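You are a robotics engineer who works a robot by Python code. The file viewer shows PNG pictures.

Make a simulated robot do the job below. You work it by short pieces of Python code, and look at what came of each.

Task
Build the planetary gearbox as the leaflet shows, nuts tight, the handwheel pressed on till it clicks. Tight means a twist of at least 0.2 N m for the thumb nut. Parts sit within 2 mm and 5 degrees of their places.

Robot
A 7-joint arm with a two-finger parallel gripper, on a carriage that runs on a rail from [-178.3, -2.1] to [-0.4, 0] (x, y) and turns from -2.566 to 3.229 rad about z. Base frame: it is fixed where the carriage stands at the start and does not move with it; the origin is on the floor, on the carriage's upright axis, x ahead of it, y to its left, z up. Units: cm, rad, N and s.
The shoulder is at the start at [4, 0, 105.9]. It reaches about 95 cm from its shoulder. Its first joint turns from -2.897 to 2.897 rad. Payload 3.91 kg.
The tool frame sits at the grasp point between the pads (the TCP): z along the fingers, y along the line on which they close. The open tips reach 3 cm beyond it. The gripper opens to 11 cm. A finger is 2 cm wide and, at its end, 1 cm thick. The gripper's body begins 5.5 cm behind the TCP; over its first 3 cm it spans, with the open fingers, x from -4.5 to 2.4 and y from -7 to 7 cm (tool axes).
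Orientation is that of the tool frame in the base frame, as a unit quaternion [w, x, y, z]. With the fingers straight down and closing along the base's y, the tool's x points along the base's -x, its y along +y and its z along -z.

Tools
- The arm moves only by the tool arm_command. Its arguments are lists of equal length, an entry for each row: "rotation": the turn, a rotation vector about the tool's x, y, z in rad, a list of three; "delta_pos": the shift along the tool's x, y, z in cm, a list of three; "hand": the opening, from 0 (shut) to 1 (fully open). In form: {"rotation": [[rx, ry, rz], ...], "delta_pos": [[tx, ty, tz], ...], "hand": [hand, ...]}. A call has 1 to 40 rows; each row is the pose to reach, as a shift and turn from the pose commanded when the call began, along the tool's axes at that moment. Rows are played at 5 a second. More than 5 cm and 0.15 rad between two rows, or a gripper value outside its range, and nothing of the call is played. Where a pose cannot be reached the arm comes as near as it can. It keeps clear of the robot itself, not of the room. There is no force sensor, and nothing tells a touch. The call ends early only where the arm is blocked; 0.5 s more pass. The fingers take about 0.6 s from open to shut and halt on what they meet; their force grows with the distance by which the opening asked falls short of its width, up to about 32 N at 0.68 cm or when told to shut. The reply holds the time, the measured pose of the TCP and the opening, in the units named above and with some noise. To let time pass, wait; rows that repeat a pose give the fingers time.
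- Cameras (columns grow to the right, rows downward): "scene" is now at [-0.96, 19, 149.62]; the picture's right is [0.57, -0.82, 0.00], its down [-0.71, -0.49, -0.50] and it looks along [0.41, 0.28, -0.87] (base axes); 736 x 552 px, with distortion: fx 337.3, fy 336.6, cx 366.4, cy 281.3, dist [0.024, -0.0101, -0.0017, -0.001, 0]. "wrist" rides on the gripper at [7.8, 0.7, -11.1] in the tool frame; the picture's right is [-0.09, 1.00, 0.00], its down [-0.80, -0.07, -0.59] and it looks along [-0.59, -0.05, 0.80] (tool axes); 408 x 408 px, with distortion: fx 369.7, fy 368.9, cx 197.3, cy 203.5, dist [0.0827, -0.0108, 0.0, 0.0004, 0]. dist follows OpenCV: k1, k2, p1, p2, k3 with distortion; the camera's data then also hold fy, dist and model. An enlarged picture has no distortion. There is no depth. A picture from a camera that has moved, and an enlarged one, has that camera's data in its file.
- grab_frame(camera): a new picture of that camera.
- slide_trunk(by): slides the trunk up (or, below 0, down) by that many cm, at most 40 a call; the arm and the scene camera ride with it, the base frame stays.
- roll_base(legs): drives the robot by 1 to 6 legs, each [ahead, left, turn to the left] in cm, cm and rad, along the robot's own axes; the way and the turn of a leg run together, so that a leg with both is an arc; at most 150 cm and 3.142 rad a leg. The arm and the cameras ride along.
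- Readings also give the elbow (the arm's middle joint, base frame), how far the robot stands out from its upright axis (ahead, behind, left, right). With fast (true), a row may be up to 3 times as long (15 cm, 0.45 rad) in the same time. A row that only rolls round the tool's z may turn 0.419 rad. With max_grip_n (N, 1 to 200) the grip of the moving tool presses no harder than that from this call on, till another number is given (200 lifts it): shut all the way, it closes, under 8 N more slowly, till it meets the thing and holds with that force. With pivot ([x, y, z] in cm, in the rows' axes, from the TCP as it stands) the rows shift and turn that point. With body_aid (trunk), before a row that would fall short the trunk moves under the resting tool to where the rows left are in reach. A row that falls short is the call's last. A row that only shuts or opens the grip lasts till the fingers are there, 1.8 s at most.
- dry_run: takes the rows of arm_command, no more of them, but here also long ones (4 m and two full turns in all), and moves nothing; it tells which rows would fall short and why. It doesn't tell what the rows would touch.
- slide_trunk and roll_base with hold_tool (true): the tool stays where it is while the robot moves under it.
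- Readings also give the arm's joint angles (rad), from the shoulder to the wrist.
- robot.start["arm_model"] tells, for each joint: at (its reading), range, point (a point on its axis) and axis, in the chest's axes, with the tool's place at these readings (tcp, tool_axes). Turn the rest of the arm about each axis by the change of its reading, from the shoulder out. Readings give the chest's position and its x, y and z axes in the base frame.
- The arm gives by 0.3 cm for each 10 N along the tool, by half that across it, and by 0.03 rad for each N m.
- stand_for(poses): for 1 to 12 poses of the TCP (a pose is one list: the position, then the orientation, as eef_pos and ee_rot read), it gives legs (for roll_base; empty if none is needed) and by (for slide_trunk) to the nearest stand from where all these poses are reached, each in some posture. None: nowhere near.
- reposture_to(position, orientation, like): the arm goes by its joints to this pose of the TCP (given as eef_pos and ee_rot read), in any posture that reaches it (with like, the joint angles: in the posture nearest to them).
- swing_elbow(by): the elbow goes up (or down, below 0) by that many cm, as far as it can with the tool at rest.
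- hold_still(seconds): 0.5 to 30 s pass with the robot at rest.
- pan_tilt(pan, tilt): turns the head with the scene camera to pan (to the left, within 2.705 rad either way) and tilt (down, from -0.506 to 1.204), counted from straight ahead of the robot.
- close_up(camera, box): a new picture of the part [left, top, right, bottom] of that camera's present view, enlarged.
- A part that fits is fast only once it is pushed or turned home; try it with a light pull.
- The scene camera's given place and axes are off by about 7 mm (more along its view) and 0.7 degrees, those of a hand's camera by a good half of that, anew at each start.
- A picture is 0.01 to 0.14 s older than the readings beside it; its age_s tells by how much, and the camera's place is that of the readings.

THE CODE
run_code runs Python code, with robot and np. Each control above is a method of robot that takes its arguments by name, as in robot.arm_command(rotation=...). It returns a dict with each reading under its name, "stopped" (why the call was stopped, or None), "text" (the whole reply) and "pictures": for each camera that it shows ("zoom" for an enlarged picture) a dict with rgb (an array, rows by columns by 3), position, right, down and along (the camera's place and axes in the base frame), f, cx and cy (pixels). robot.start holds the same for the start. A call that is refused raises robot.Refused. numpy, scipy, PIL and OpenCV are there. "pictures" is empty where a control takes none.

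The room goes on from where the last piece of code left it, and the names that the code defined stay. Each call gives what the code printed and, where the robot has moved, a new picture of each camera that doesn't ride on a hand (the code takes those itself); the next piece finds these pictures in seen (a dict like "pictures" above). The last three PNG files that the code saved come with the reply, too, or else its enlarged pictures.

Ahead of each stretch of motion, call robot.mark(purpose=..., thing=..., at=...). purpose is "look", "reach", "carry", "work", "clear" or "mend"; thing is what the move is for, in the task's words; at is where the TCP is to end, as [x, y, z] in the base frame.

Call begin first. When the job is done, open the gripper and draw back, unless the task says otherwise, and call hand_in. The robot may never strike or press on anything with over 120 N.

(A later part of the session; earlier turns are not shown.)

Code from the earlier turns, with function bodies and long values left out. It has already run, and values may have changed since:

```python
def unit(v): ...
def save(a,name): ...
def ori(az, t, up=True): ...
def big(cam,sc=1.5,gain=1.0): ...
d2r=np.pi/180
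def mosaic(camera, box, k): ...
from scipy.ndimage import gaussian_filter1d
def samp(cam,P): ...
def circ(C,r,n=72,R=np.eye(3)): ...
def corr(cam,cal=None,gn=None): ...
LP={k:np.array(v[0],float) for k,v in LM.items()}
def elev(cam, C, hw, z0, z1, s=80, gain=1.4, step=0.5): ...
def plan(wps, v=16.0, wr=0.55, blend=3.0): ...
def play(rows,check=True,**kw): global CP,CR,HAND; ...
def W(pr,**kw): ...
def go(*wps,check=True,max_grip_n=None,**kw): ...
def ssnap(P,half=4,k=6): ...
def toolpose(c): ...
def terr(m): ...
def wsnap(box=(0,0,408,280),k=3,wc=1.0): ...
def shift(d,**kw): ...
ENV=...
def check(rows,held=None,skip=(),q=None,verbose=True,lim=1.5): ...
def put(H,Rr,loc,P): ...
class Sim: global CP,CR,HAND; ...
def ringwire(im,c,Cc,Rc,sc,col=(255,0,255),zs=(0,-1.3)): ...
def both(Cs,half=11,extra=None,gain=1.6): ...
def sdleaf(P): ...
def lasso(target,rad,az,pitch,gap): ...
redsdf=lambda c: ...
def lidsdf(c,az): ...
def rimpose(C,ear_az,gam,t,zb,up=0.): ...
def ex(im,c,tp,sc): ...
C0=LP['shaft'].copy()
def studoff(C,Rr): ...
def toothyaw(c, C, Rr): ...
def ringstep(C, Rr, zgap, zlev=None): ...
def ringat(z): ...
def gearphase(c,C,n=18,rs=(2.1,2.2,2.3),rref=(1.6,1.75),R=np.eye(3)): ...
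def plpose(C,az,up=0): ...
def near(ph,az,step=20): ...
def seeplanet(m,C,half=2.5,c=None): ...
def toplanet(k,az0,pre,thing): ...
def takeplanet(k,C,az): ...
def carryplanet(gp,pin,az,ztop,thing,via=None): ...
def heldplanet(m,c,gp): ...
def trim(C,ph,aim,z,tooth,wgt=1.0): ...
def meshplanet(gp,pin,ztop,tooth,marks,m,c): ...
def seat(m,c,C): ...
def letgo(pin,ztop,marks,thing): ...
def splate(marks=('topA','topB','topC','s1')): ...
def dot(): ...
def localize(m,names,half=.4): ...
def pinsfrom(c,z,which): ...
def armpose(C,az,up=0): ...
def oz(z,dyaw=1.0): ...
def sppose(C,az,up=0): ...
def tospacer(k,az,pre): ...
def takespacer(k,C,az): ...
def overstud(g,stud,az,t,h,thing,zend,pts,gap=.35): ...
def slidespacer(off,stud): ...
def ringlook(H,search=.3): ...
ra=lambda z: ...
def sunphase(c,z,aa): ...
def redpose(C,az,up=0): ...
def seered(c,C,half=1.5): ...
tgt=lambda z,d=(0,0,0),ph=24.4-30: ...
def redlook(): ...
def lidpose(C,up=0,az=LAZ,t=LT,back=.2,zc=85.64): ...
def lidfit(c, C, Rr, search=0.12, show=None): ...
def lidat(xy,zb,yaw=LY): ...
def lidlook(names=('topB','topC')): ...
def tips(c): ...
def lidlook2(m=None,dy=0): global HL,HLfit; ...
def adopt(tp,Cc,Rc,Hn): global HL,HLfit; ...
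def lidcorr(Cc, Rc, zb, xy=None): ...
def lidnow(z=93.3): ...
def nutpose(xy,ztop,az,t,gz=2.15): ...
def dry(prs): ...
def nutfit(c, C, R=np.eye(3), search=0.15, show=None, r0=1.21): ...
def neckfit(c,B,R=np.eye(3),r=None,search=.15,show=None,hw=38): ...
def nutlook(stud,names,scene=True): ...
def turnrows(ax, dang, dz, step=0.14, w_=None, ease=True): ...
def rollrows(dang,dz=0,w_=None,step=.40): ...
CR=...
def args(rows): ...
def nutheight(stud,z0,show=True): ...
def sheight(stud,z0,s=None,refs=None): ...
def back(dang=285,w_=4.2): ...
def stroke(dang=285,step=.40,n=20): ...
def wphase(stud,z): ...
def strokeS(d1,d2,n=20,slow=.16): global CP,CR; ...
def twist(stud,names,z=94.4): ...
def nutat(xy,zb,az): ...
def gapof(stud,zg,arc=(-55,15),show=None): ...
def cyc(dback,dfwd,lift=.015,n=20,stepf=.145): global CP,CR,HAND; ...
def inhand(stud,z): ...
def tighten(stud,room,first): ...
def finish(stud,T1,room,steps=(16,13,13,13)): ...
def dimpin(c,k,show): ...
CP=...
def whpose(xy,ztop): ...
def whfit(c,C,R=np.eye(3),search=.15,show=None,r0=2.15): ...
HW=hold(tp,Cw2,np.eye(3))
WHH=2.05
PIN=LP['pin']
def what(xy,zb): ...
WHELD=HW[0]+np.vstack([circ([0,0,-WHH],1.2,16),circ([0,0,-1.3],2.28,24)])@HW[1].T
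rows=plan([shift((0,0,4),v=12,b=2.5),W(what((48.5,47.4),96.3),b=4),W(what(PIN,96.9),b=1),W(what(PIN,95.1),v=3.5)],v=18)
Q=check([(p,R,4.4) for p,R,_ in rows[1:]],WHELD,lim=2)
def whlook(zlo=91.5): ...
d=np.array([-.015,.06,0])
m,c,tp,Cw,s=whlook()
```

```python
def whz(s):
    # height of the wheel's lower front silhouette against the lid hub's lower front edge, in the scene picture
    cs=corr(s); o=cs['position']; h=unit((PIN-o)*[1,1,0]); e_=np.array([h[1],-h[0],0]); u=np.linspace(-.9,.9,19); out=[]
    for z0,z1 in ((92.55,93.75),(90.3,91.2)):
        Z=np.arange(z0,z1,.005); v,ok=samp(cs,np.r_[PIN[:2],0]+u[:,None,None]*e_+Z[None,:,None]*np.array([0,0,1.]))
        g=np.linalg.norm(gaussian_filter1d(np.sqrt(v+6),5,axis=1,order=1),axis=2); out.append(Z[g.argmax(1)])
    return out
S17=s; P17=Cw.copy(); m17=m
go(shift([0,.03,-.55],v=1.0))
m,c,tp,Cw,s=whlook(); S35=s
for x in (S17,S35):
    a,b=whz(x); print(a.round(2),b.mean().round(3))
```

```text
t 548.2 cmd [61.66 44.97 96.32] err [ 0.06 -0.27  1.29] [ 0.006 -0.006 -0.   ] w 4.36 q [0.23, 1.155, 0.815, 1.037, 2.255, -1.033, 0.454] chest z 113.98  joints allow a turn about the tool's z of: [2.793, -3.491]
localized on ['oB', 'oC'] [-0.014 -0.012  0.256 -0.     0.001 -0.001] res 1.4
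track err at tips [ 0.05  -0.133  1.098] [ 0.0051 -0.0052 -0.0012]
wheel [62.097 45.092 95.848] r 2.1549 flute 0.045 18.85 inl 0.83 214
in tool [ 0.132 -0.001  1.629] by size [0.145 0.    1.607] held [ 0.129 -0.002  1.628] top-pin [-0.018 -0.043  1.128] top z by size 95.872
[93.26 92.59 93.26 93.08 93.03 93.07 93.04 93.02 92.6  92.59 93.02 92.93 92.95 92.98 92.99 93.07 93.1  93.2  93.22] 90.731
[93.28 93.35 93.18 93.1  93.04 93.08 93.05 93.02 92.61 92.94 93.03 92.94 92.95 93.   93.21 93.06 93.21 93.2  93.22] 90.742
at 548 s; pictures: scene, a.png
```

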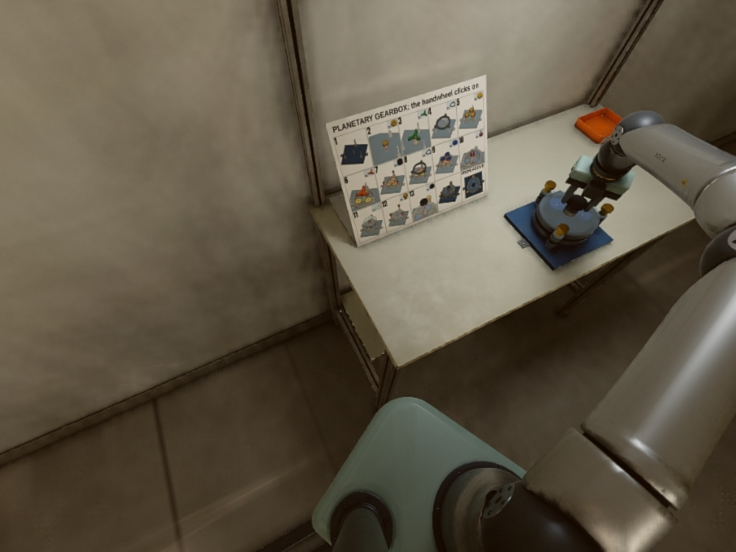

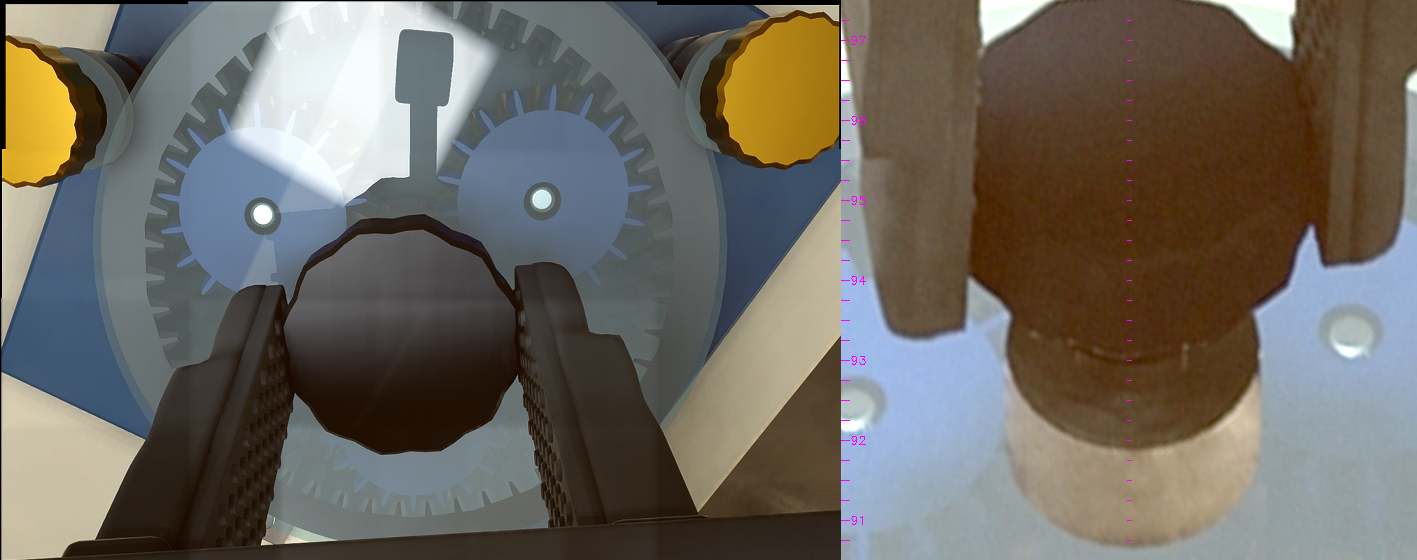

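```python
robot.mark(purpose='work',thing='handwheel',at=[CP[0],CP[1],97.7])
go(shift([0,-.03,97.70-CP[2]],v=1.5))
m,c,tp,Cw,s=whlook(); SP=s; a,b=whz(s); print(a.round(2),b.mean().round(3))
```

```text
t 549.4 cmd [61.66 44.94 97.7 ] err [ 0.12 -0.13 -0.07] [-0.001  0.    -0.001] w 4.36 q [0.23, 1.152, 0.817, 1.035, 2.26, -1.045, 0.45] chest z 114.02  joints allow a turn about the tool's z of: [2.793, -3.491]
localized on ['oB', 'oC'] [-0.006 -0.073 -0.047 -0.001 -0.     0.   ] res 0.4
track err at tips [ 0.066 -0.087 -0.112] [-0.0012  0.001  -0.0011]
wheel [62.12  45.115 96.023] r 2.1545 flute 0.045 18.91 inl 0.84 215
in tool [ 0.132 -0.002  1.629] by size [ 0.144 -0.     1.609] held [ 0.129 -0.002  1.628] top-pin [ 0.005 -0.02   1.303] top z by size 96.045
[93.38 93.37 93.22 93.18 93.12 93.09 93.07 92.62 93.02 93.03 93.12 93.04 93.04 93.09 93.11 93.15 93.19 92.59 93.34] 90.696
at 549 s; pictures: scene, a.png
```

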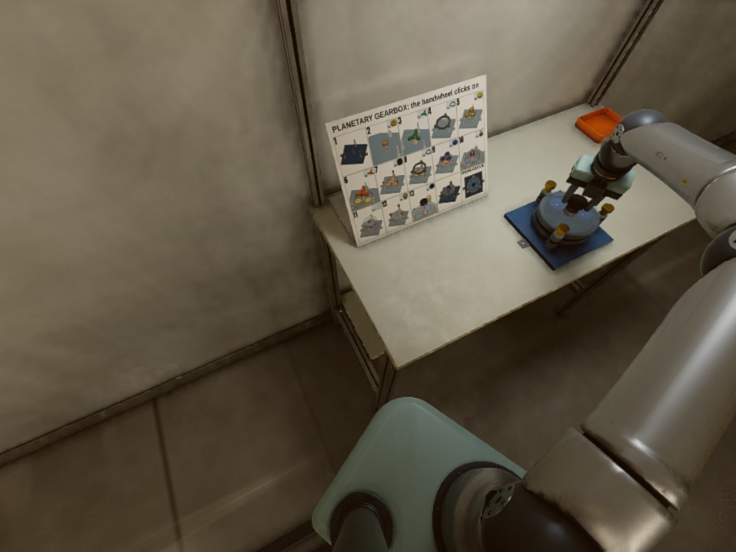

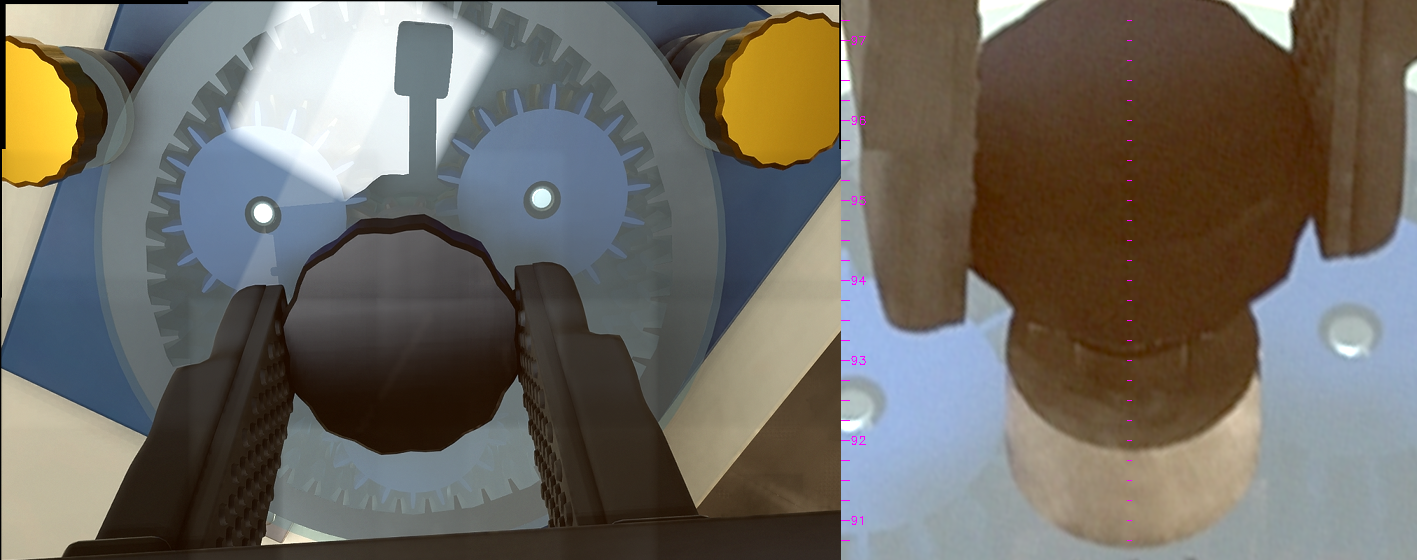

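```python
go(shift([0,0,.2],v=1.0))
m,c,tp,Cw,s=whlook(); SP2=s; a,b=whz(s); print(a.round(2),b.mean().round(3))
```

```text
t 550.1 cmd [61.66 44.94 97.9 ] err [ 0.13 -0.06  0.26] [-0.    -0.002 -0.001] w 4.36 q [0.23, 1.147, 0.82, 1.031, 2.262, -1.051, 0.449] chest z 114.05  joints allow a turn about the tool's z of: [2.793, -3.491]
localized on ['oB', 'oC'] [ 0.039 -0.018  0.06  -0.    -0.     0.   ] res 0.4
track err at tips [ 0.096 -0.08   0.192] [ 0.0014 -0.0012 -0.0017]
wheel [62.147 45.121 96.527] r 2.1543 flute 0.044 18.88 inl 0.87 215
in tool [ 0.132 -0.003  1.629] by size [ 0.143 -0.001  1.61 ] held [ 0.129 -0.002  1.628] top-pin [ 0.032 -0.014  1.807] top z by size 96.548
[93.   92.92 93.3  93.59 93.47 93.39 93.35 93.32 93.31 93.3  93.3  93.31 93.34 93.39 93.46 93.58 93.45 93.36 93.37] 90.727
at 550 s; pictures: scene, a.png
```

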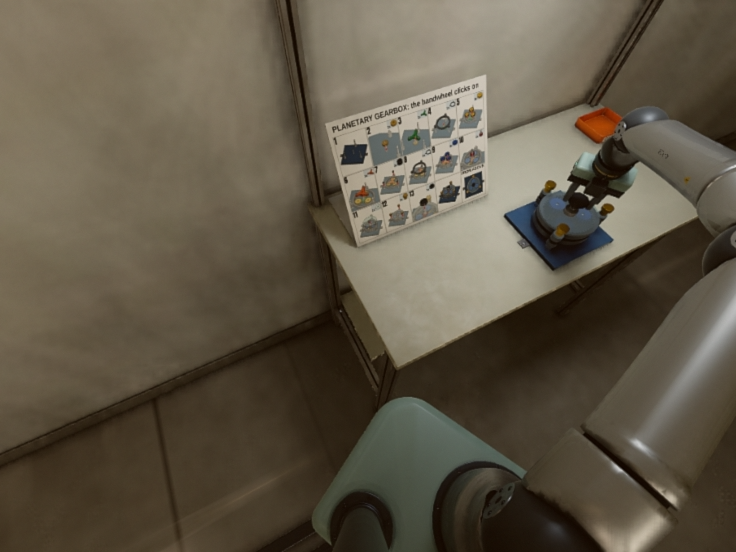

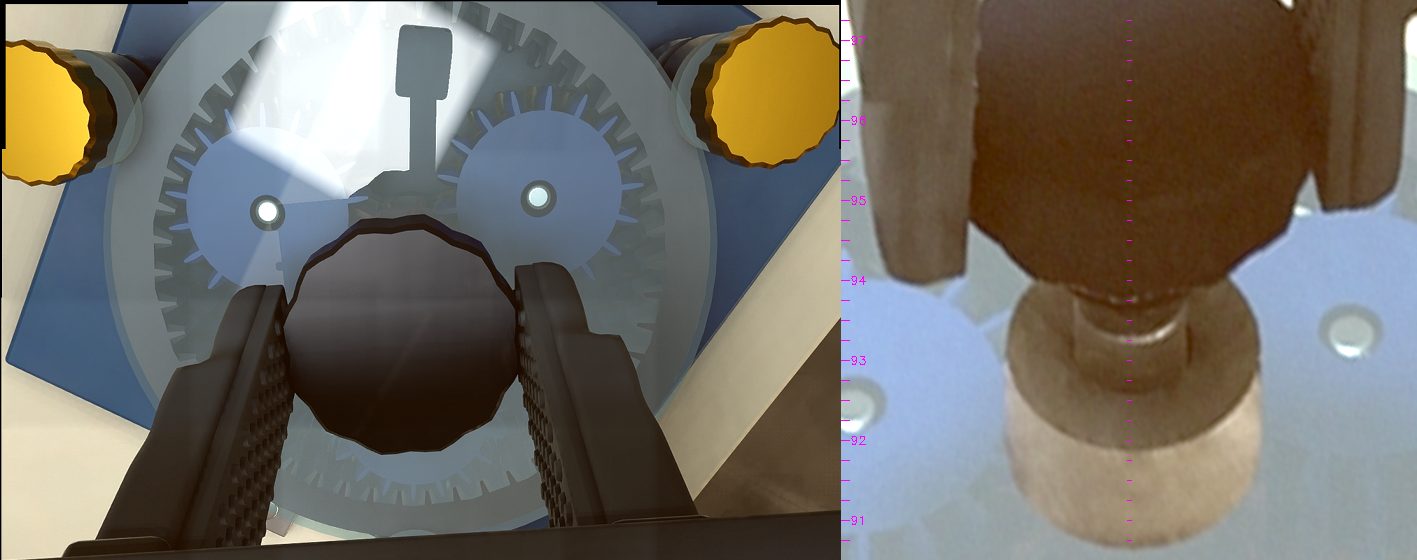

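```python
def fing(s):
    # height of the left fingertip's end against the lid hub's foot, in the scene picture (follows the hand to about 0.01 cm)
    cs=corr(s); o=cs['position']; h=unit((PIN-o)*[1,1,0]); e_=np.array([h[1],-h[0],0]); out=[]
    for u,z0,z1 in ((np.linspace(-2.75,-2.25,11),92.95,95.2),(np.linspace(-.6,.6,13),90.3,91.2)):
        Z=np.arange(z0,z1,.004); v,ok=samp(cs,np.r_[PIN[:2],0]+u[:,None,None]*e_+Z[None,:,None]*np.array([0,0,1.]))
        g=np.linalg.norm(gaussian_filter1d(np.sqrt(v+6),6,axis=1,order=1),axis=2); out.append(np.median(Z[g.argmax(1)]))
    return out[0]-out[1]
F0=fing(S17); print([round(fing(x)-F0,3) for x in (S17,S35,SP,SP2)],'commands',[96.87,96.32,97.7,97.9])
robot.mark(purpose='mend',thing='handwheel',at=(CP+[0,0,.55]).tolist())
go(shift([-.01,.01,.55],v=2))
m,c,tp,Cw,s=whlook(); print('cmd',CP[2].round(2),'height',round(fing(s)-F0,3))
```

```text
[np.float64(0.0), np.float64(-0.004), np.float64(0.084), np.float64(0.68)] commands [96.87, 96.32, 97.7, 97.9]
t 550.7 cmd [61.65 44.95 98.45] err [ 0.11 -0.16  0.16] [-0.    -0.002 -0.001] w 4.36 q [0.23, 1.141, 0.824, 1.03, 2.265, -1.059, 0.445] chest z 114.05  joints allow a turn about the tool's z of: [2.793, -3.491]
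localized on ['oB', 'oC'] [ 0.013 -0.031  0.003 -0.001 -0.    -0.001] res 0.3
track err at tips [ 0.098 -0.095  0.15 ] [-0.0002 -0.0005 -0.0006]
wheel [62.139 45.117 97.035] r 2.1544 flute 0.045 18.92 inl 0.87 215
in tool [ 0.132 -0.003  1.629] by size [ 0.144 -0.001  1.609] held [ 0.129 -0.002  1.628] top-pin [ 0.024 -0.018  2.315] top z by size 97.057
cmd 98.45 height 1.136
at 551 s; pictures: scene, a.png
```

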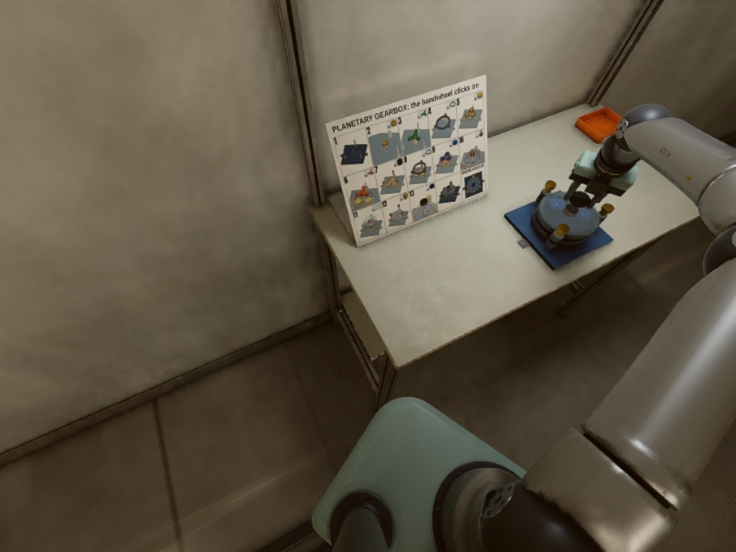

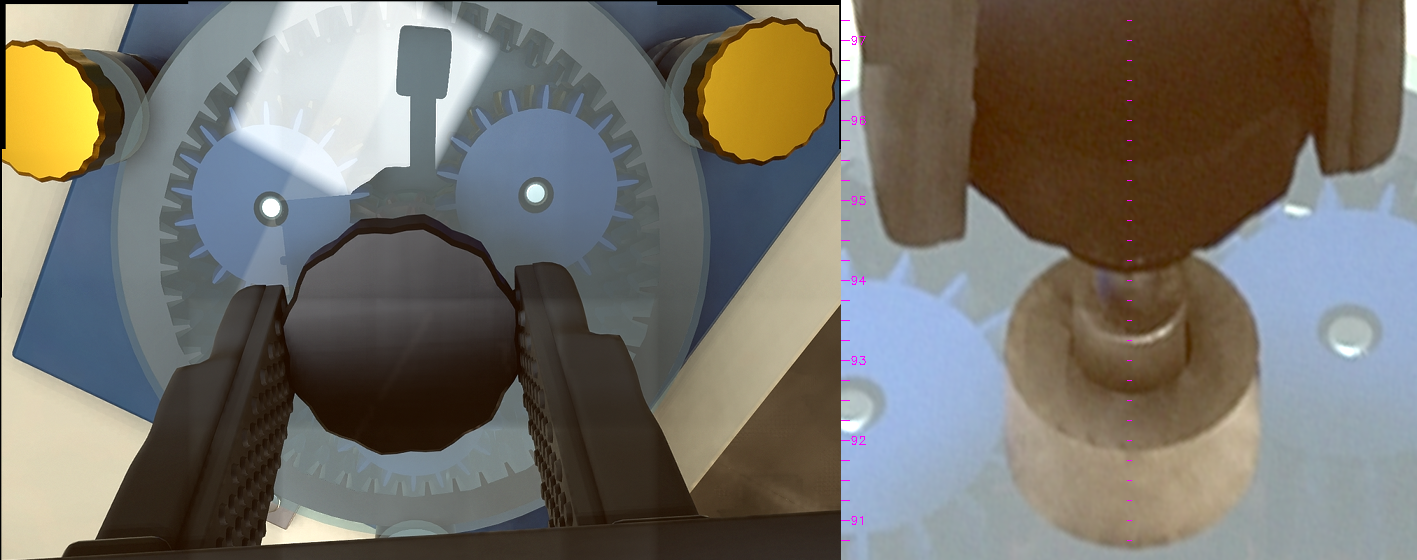

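```python
robot.mark(purpose='work',thing='handwheel',at=[CP[0],CP[1],97.35])
go(shift([-.015,.01,-.9],v=1.6,b=.03),shift([-.015,.02,96.5-CP[2]],v=1.0))
m,c,tp,Cw,s=whlook(); print('cmd',CP[2].round(2),'height',round(fing(s)-F0,3))
```

```text
t 552.7 cmd [61.64 44.97 96.5 ] err [ 0.09 -0.19  1.12] [ 0.002 -0.008 -0.001] w 4.36 q [0.23, 1.155, 0.817, 1.035, 2.253, -1.037, 0.456] chest z 113.94  joints allow a turn about the tool's z of: [2.793, -3.491]
localized on ['oB', 'oC'] [ 0.009 -0.031  0.224 -0.001  0.    -0.   ] res 1.3
track err at tips [ 0.081 -0.112  0.926] [ 0.0023 -0.0061 -0.0012]
wheel [62.101 45.116 95.86 ] r 2.1545 flute 0.045 18.88 inl 0.86 215
in tool [ 0.132 -0.002  1.629] by size [ 0.144 -0.     1.609] held [ 0.129 -0.002  1.628] top-pin [-0.014 -0.019  1.14 ] top z by size 95.882
cmd 96.5 height 0.012
at 553 s; pictures: scene, a.png
```

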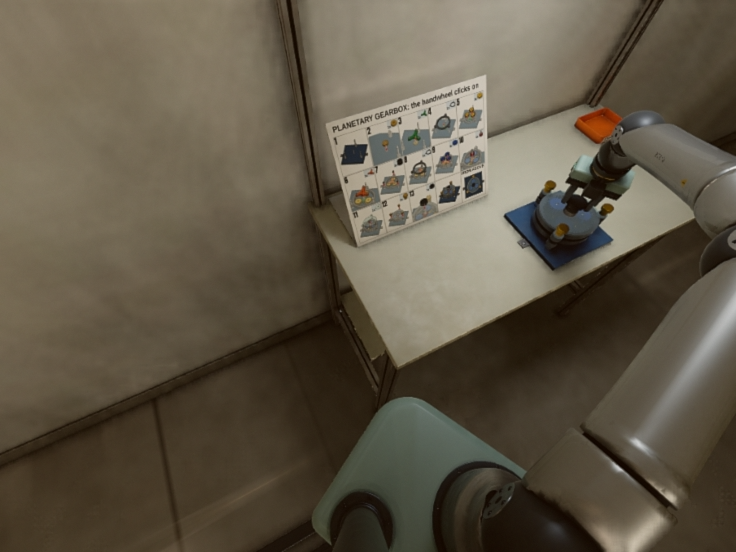

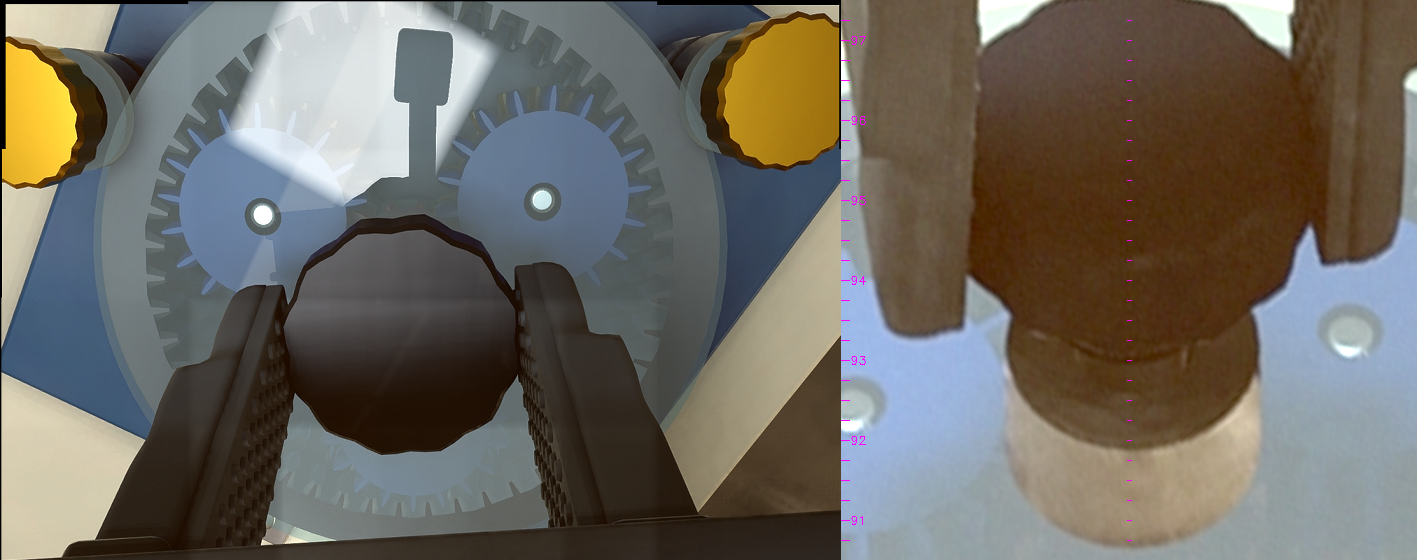

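```python
robot.mark(purpose='work',thing='handwheel',at=[CP[0],CP[1],97.61])
go(shift([0,-.01,97.61-CP[2]],v=1.2))
m,c,tp,Cw,s=whlook(); print('cmd',CP[2].round(2),'height',round(fing(s)-F0,3),'free would be',round(CP[2]-97.31,2))
```

```text
t 553.9 cmd [61.64 44.96 97.61] err [-0.01 -0.06  0.02] [ 0.001  0.001 -0.   ] w 4.36 q [0.23, 1.152, 0.819, 1.037, 2.255, -1.044, 0.454] chest z 114.01  joints allow a turn about the tool's z of: [2.793, -3.491]
localized on ['oB', 'oC'] [ 0.024 -0.034 -0.017 -0.001 -0.    -0.   ] res 0.2
track err at tips [ 0.047 -0.084 -0.031] [-0.0019 -0.0015 -0.0007]
wheel [62.073 45.14  96.014] r 2.1544 flute 0.045 18.9 inl 0.89 215
in tool [ 0.132 -0.002  1.629] by size [ 0.144 -0.001  1.609] held [ 0.129 -0.002  1.628] top-pin [-0.042  0.005  1.294] top z by size 96.036
cmd 97.61 height 0.072 free would be 0.3
at 554 s; pictures: scene, a.png
```

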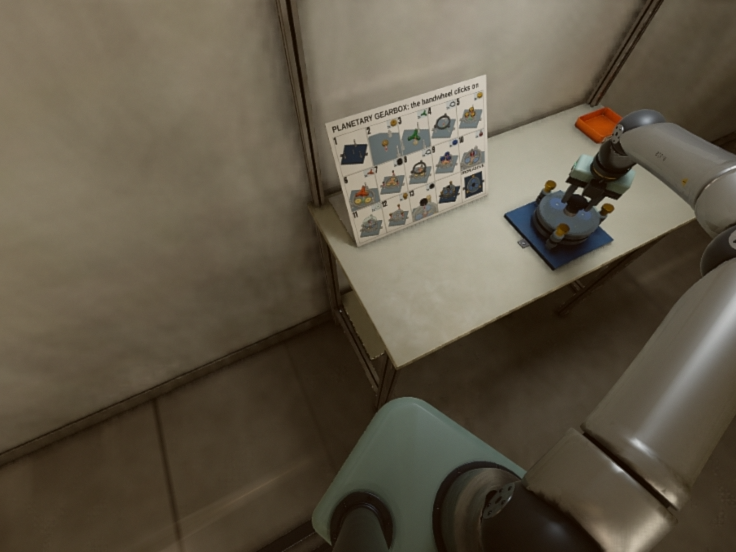

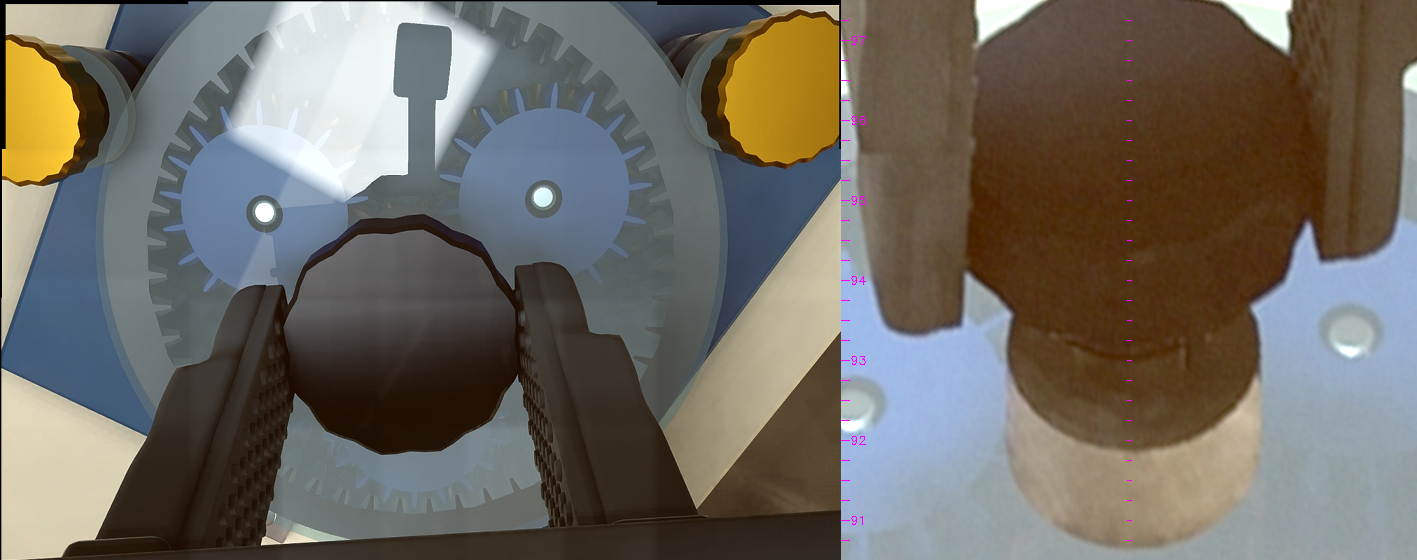

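```python
robot.mark(purpose='work',thing='handwheel',at=[CP[0],CP[1],97.27])
go(shift([.01,0,97.27-CP[2]],v=1.5))
h0=fing(ssnap(PIN,3.5))-F0; print('height',round(h0,3))
robot.mark(purpose='clear',thing='handwheel',at=(CP+[-3,-5,13]).tolist())
rows=[(CP,CR,6.6)]
with Sim():
    HAND=6.6; rows+=plan([shift((0,0,4.5),v=10,b=2.5),W((CP+[-3,-5,13],ori(40*d2r,20*d2r)),w=8)],v=15)
Q=check(rows,lim=2); play(rows)
m=wsnap((0,0,408,330),3); s=ssnap(np.r_[C0[:2],91],12); save(big(m,.9,1.2),'a.png'); save(big(s,1.5,1.6),'b.png')
```

```text
t 554.5 cmd [61.65 44.96 97.27] err [ 0.04 -0.05  0.28] [ 0.001  0.001 -0.   ] w 4.36 q [0.23, 1.154, 0.819, 1.035, 2.255, -1.042, 0.454] chest z 114.03  joints allow a turn about the tool's z of: [2.793, -3.491]
height 0.008
8 rows; stretch 68.31 ikerr 0.00 q6 -1.1 -0.94 q5 2.25 2.3 | fingers-lid 1.91@0
t 556.8 cmd [ 58.65  39.96 110.27] err [ 0.11 -0.11  0.12] [ 0.004 -0.002  0.001] w 7.97 q [0.468, 0.838, 0.942, 1.379, 2.323, -0.934, 0.389] chest z 113.96  joints allow a turn about the tool's z of: [2.793, -3.491]
at 557 s; pictures: scene, a.png, b.png
```

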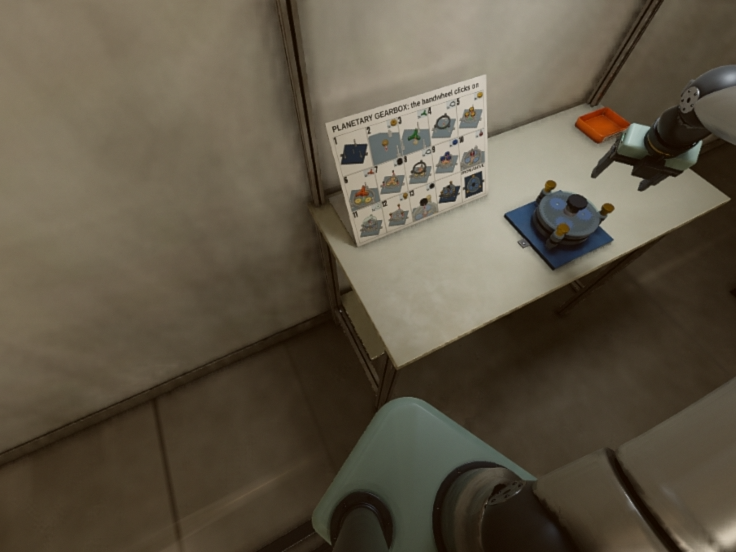

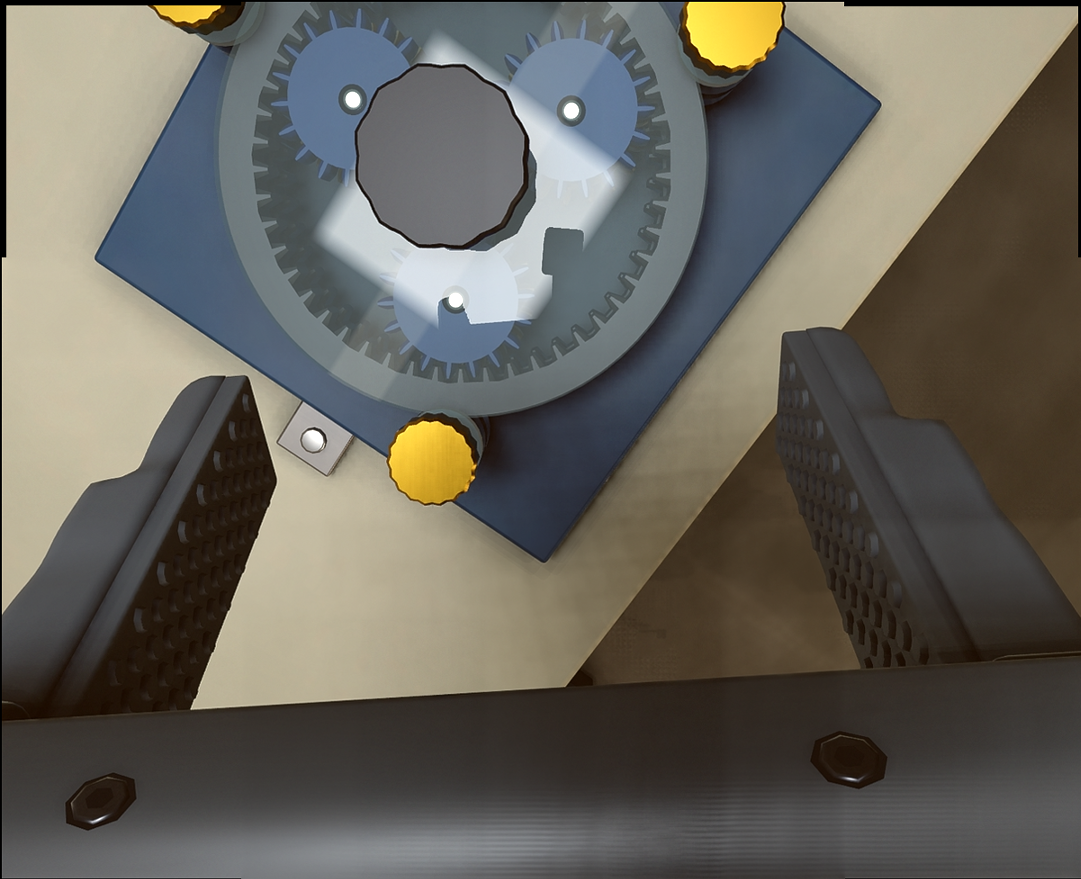

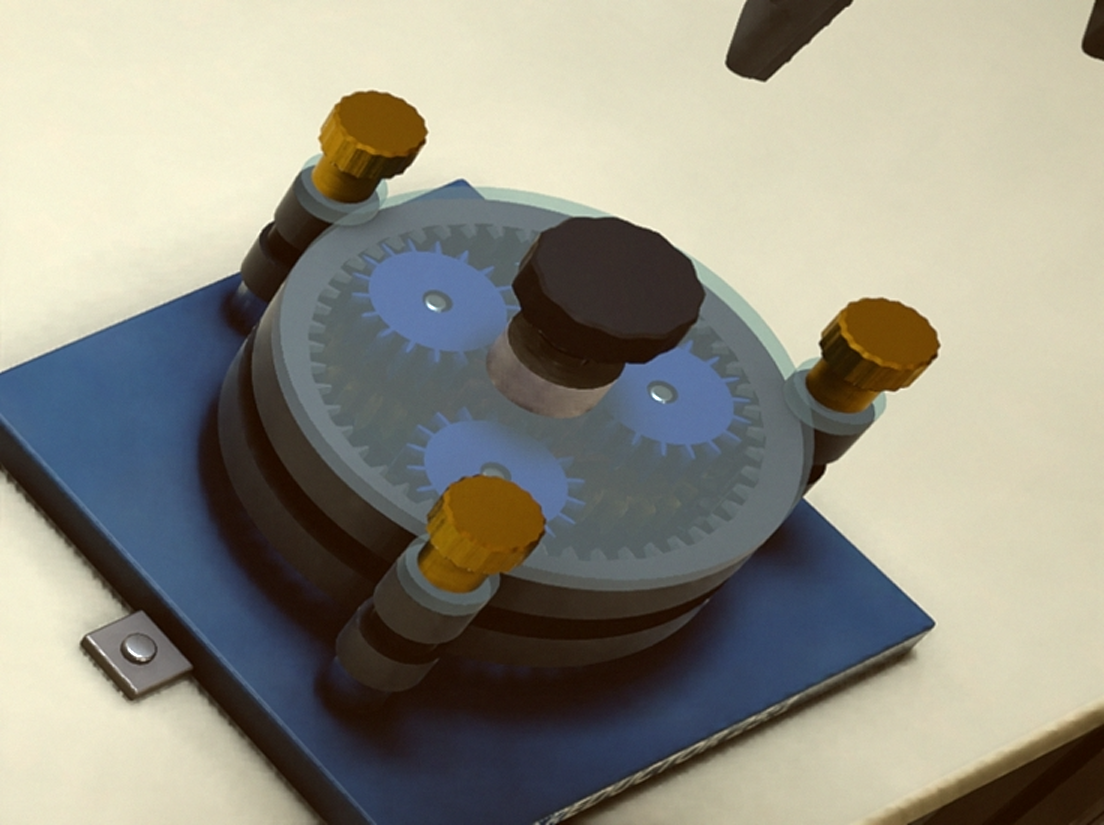

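```python
s=ssnap(np.r_[C0[:2],93],11); cs=corr(s); o=cs['position']
for k,p0_ in zip('ABC',(5.06,15.37,0.53)):
    t_=LP['top'+k]; Cn,r_,ph,C3=nutfit(cs,np.r_[t_[:2],94.41],search=.12); h=unit((t_-o)*[1,1,0]); print(k,'top z',round(o[2]+(Cn[2]-o[2])*((t_-o)@h)/((Cn-o)@h),3),'phase',round(ph,2),'at tightening',p0_)
    gapof(k,92.0)
c=localize(m,['oA','oB','oC']); Cw,rw,ph=whfit(c,np.r_[PIN[:2],95.88]); oc=c['position']; print('wheel centre by size',(oc+(Cw-oc)*2.153/rw).round(3),'shaft',C0.round(3))
full=robot.grab_frame(camera='scene')['pictures']['scene']; s2=mosaic('scene',[300,60,736,380],2); save(big(s2,1.3,1.3),'a.png')
```

```text
nut [54.957 40.913 94.41 ] r 1.2063 by size [55.156 40.99  94.217] flute 0.022 5.54 inl 0.58 285
A top z 94.375 phase 5.54 at tightening 5.06
neck z 92.003 ear z 92.002 gap 0.001
nut [69.314 41.07  94.41 ] r 1.2083 by size [69.427 41.106 94.32 ] flute 0.022 15.24 inl 0.72 287
B top z 94.384 phase 15.24 at tightening 15.37
neck z 91.993 ear z 92.022 gap -0.030
nut [62.    53.419 94.41 ] r 1.2074 by size [62.156 53.501 94.274] flute 0.025 0.47 inl 0.59 285
C top z 94.376 phase 0.47 at tightening 0.53
neck z 92.008 ear z 91.998 gap 0.010
localized on ['oA', 'oB', 'oC'] [ 0.055 -0.053  0.029 -0.001 -0.001 -0.001] res 0.5
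wheel [62.088 45.166 95.88 ] r 2.1529 flute 0.044 18.9 inl 1.0 288
wheel centre by size [62.088 45.166 95.879] shaft [62.128 45.145 91.172]
at 557 s; pictures: a.png
```

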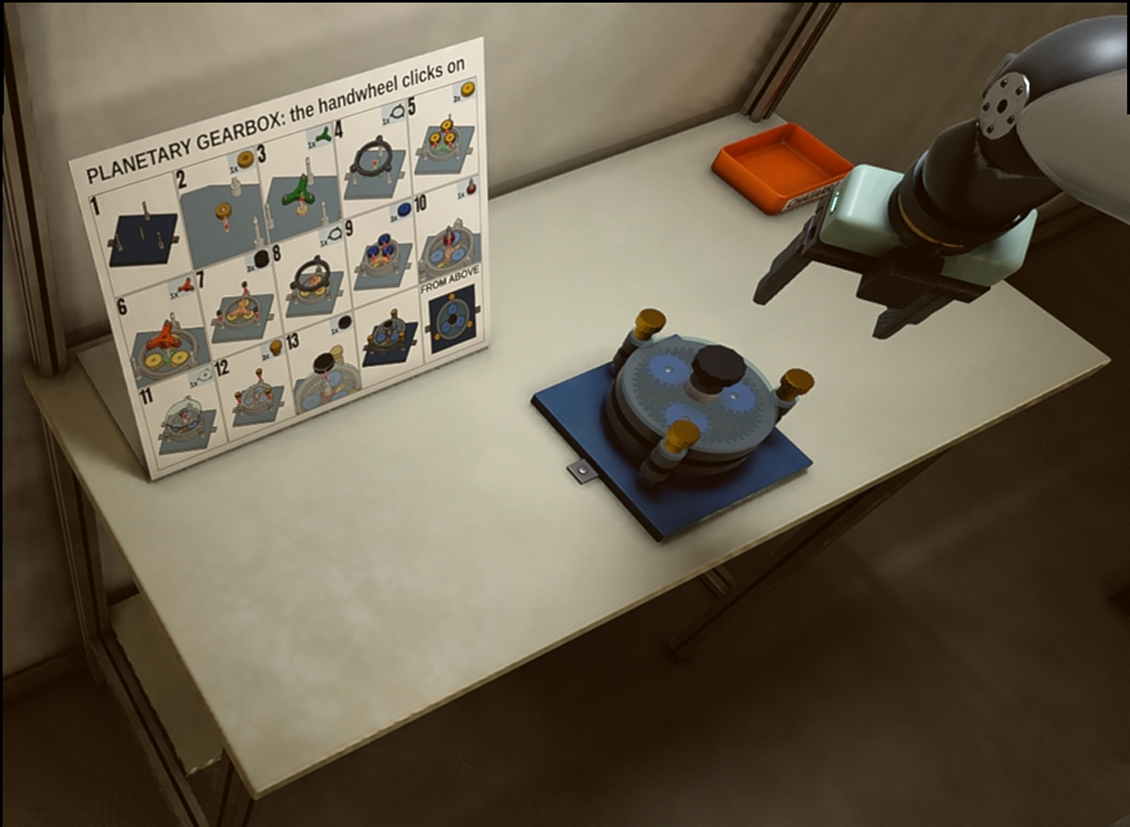

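Request:
hand_in()

```text
Handed in.
```

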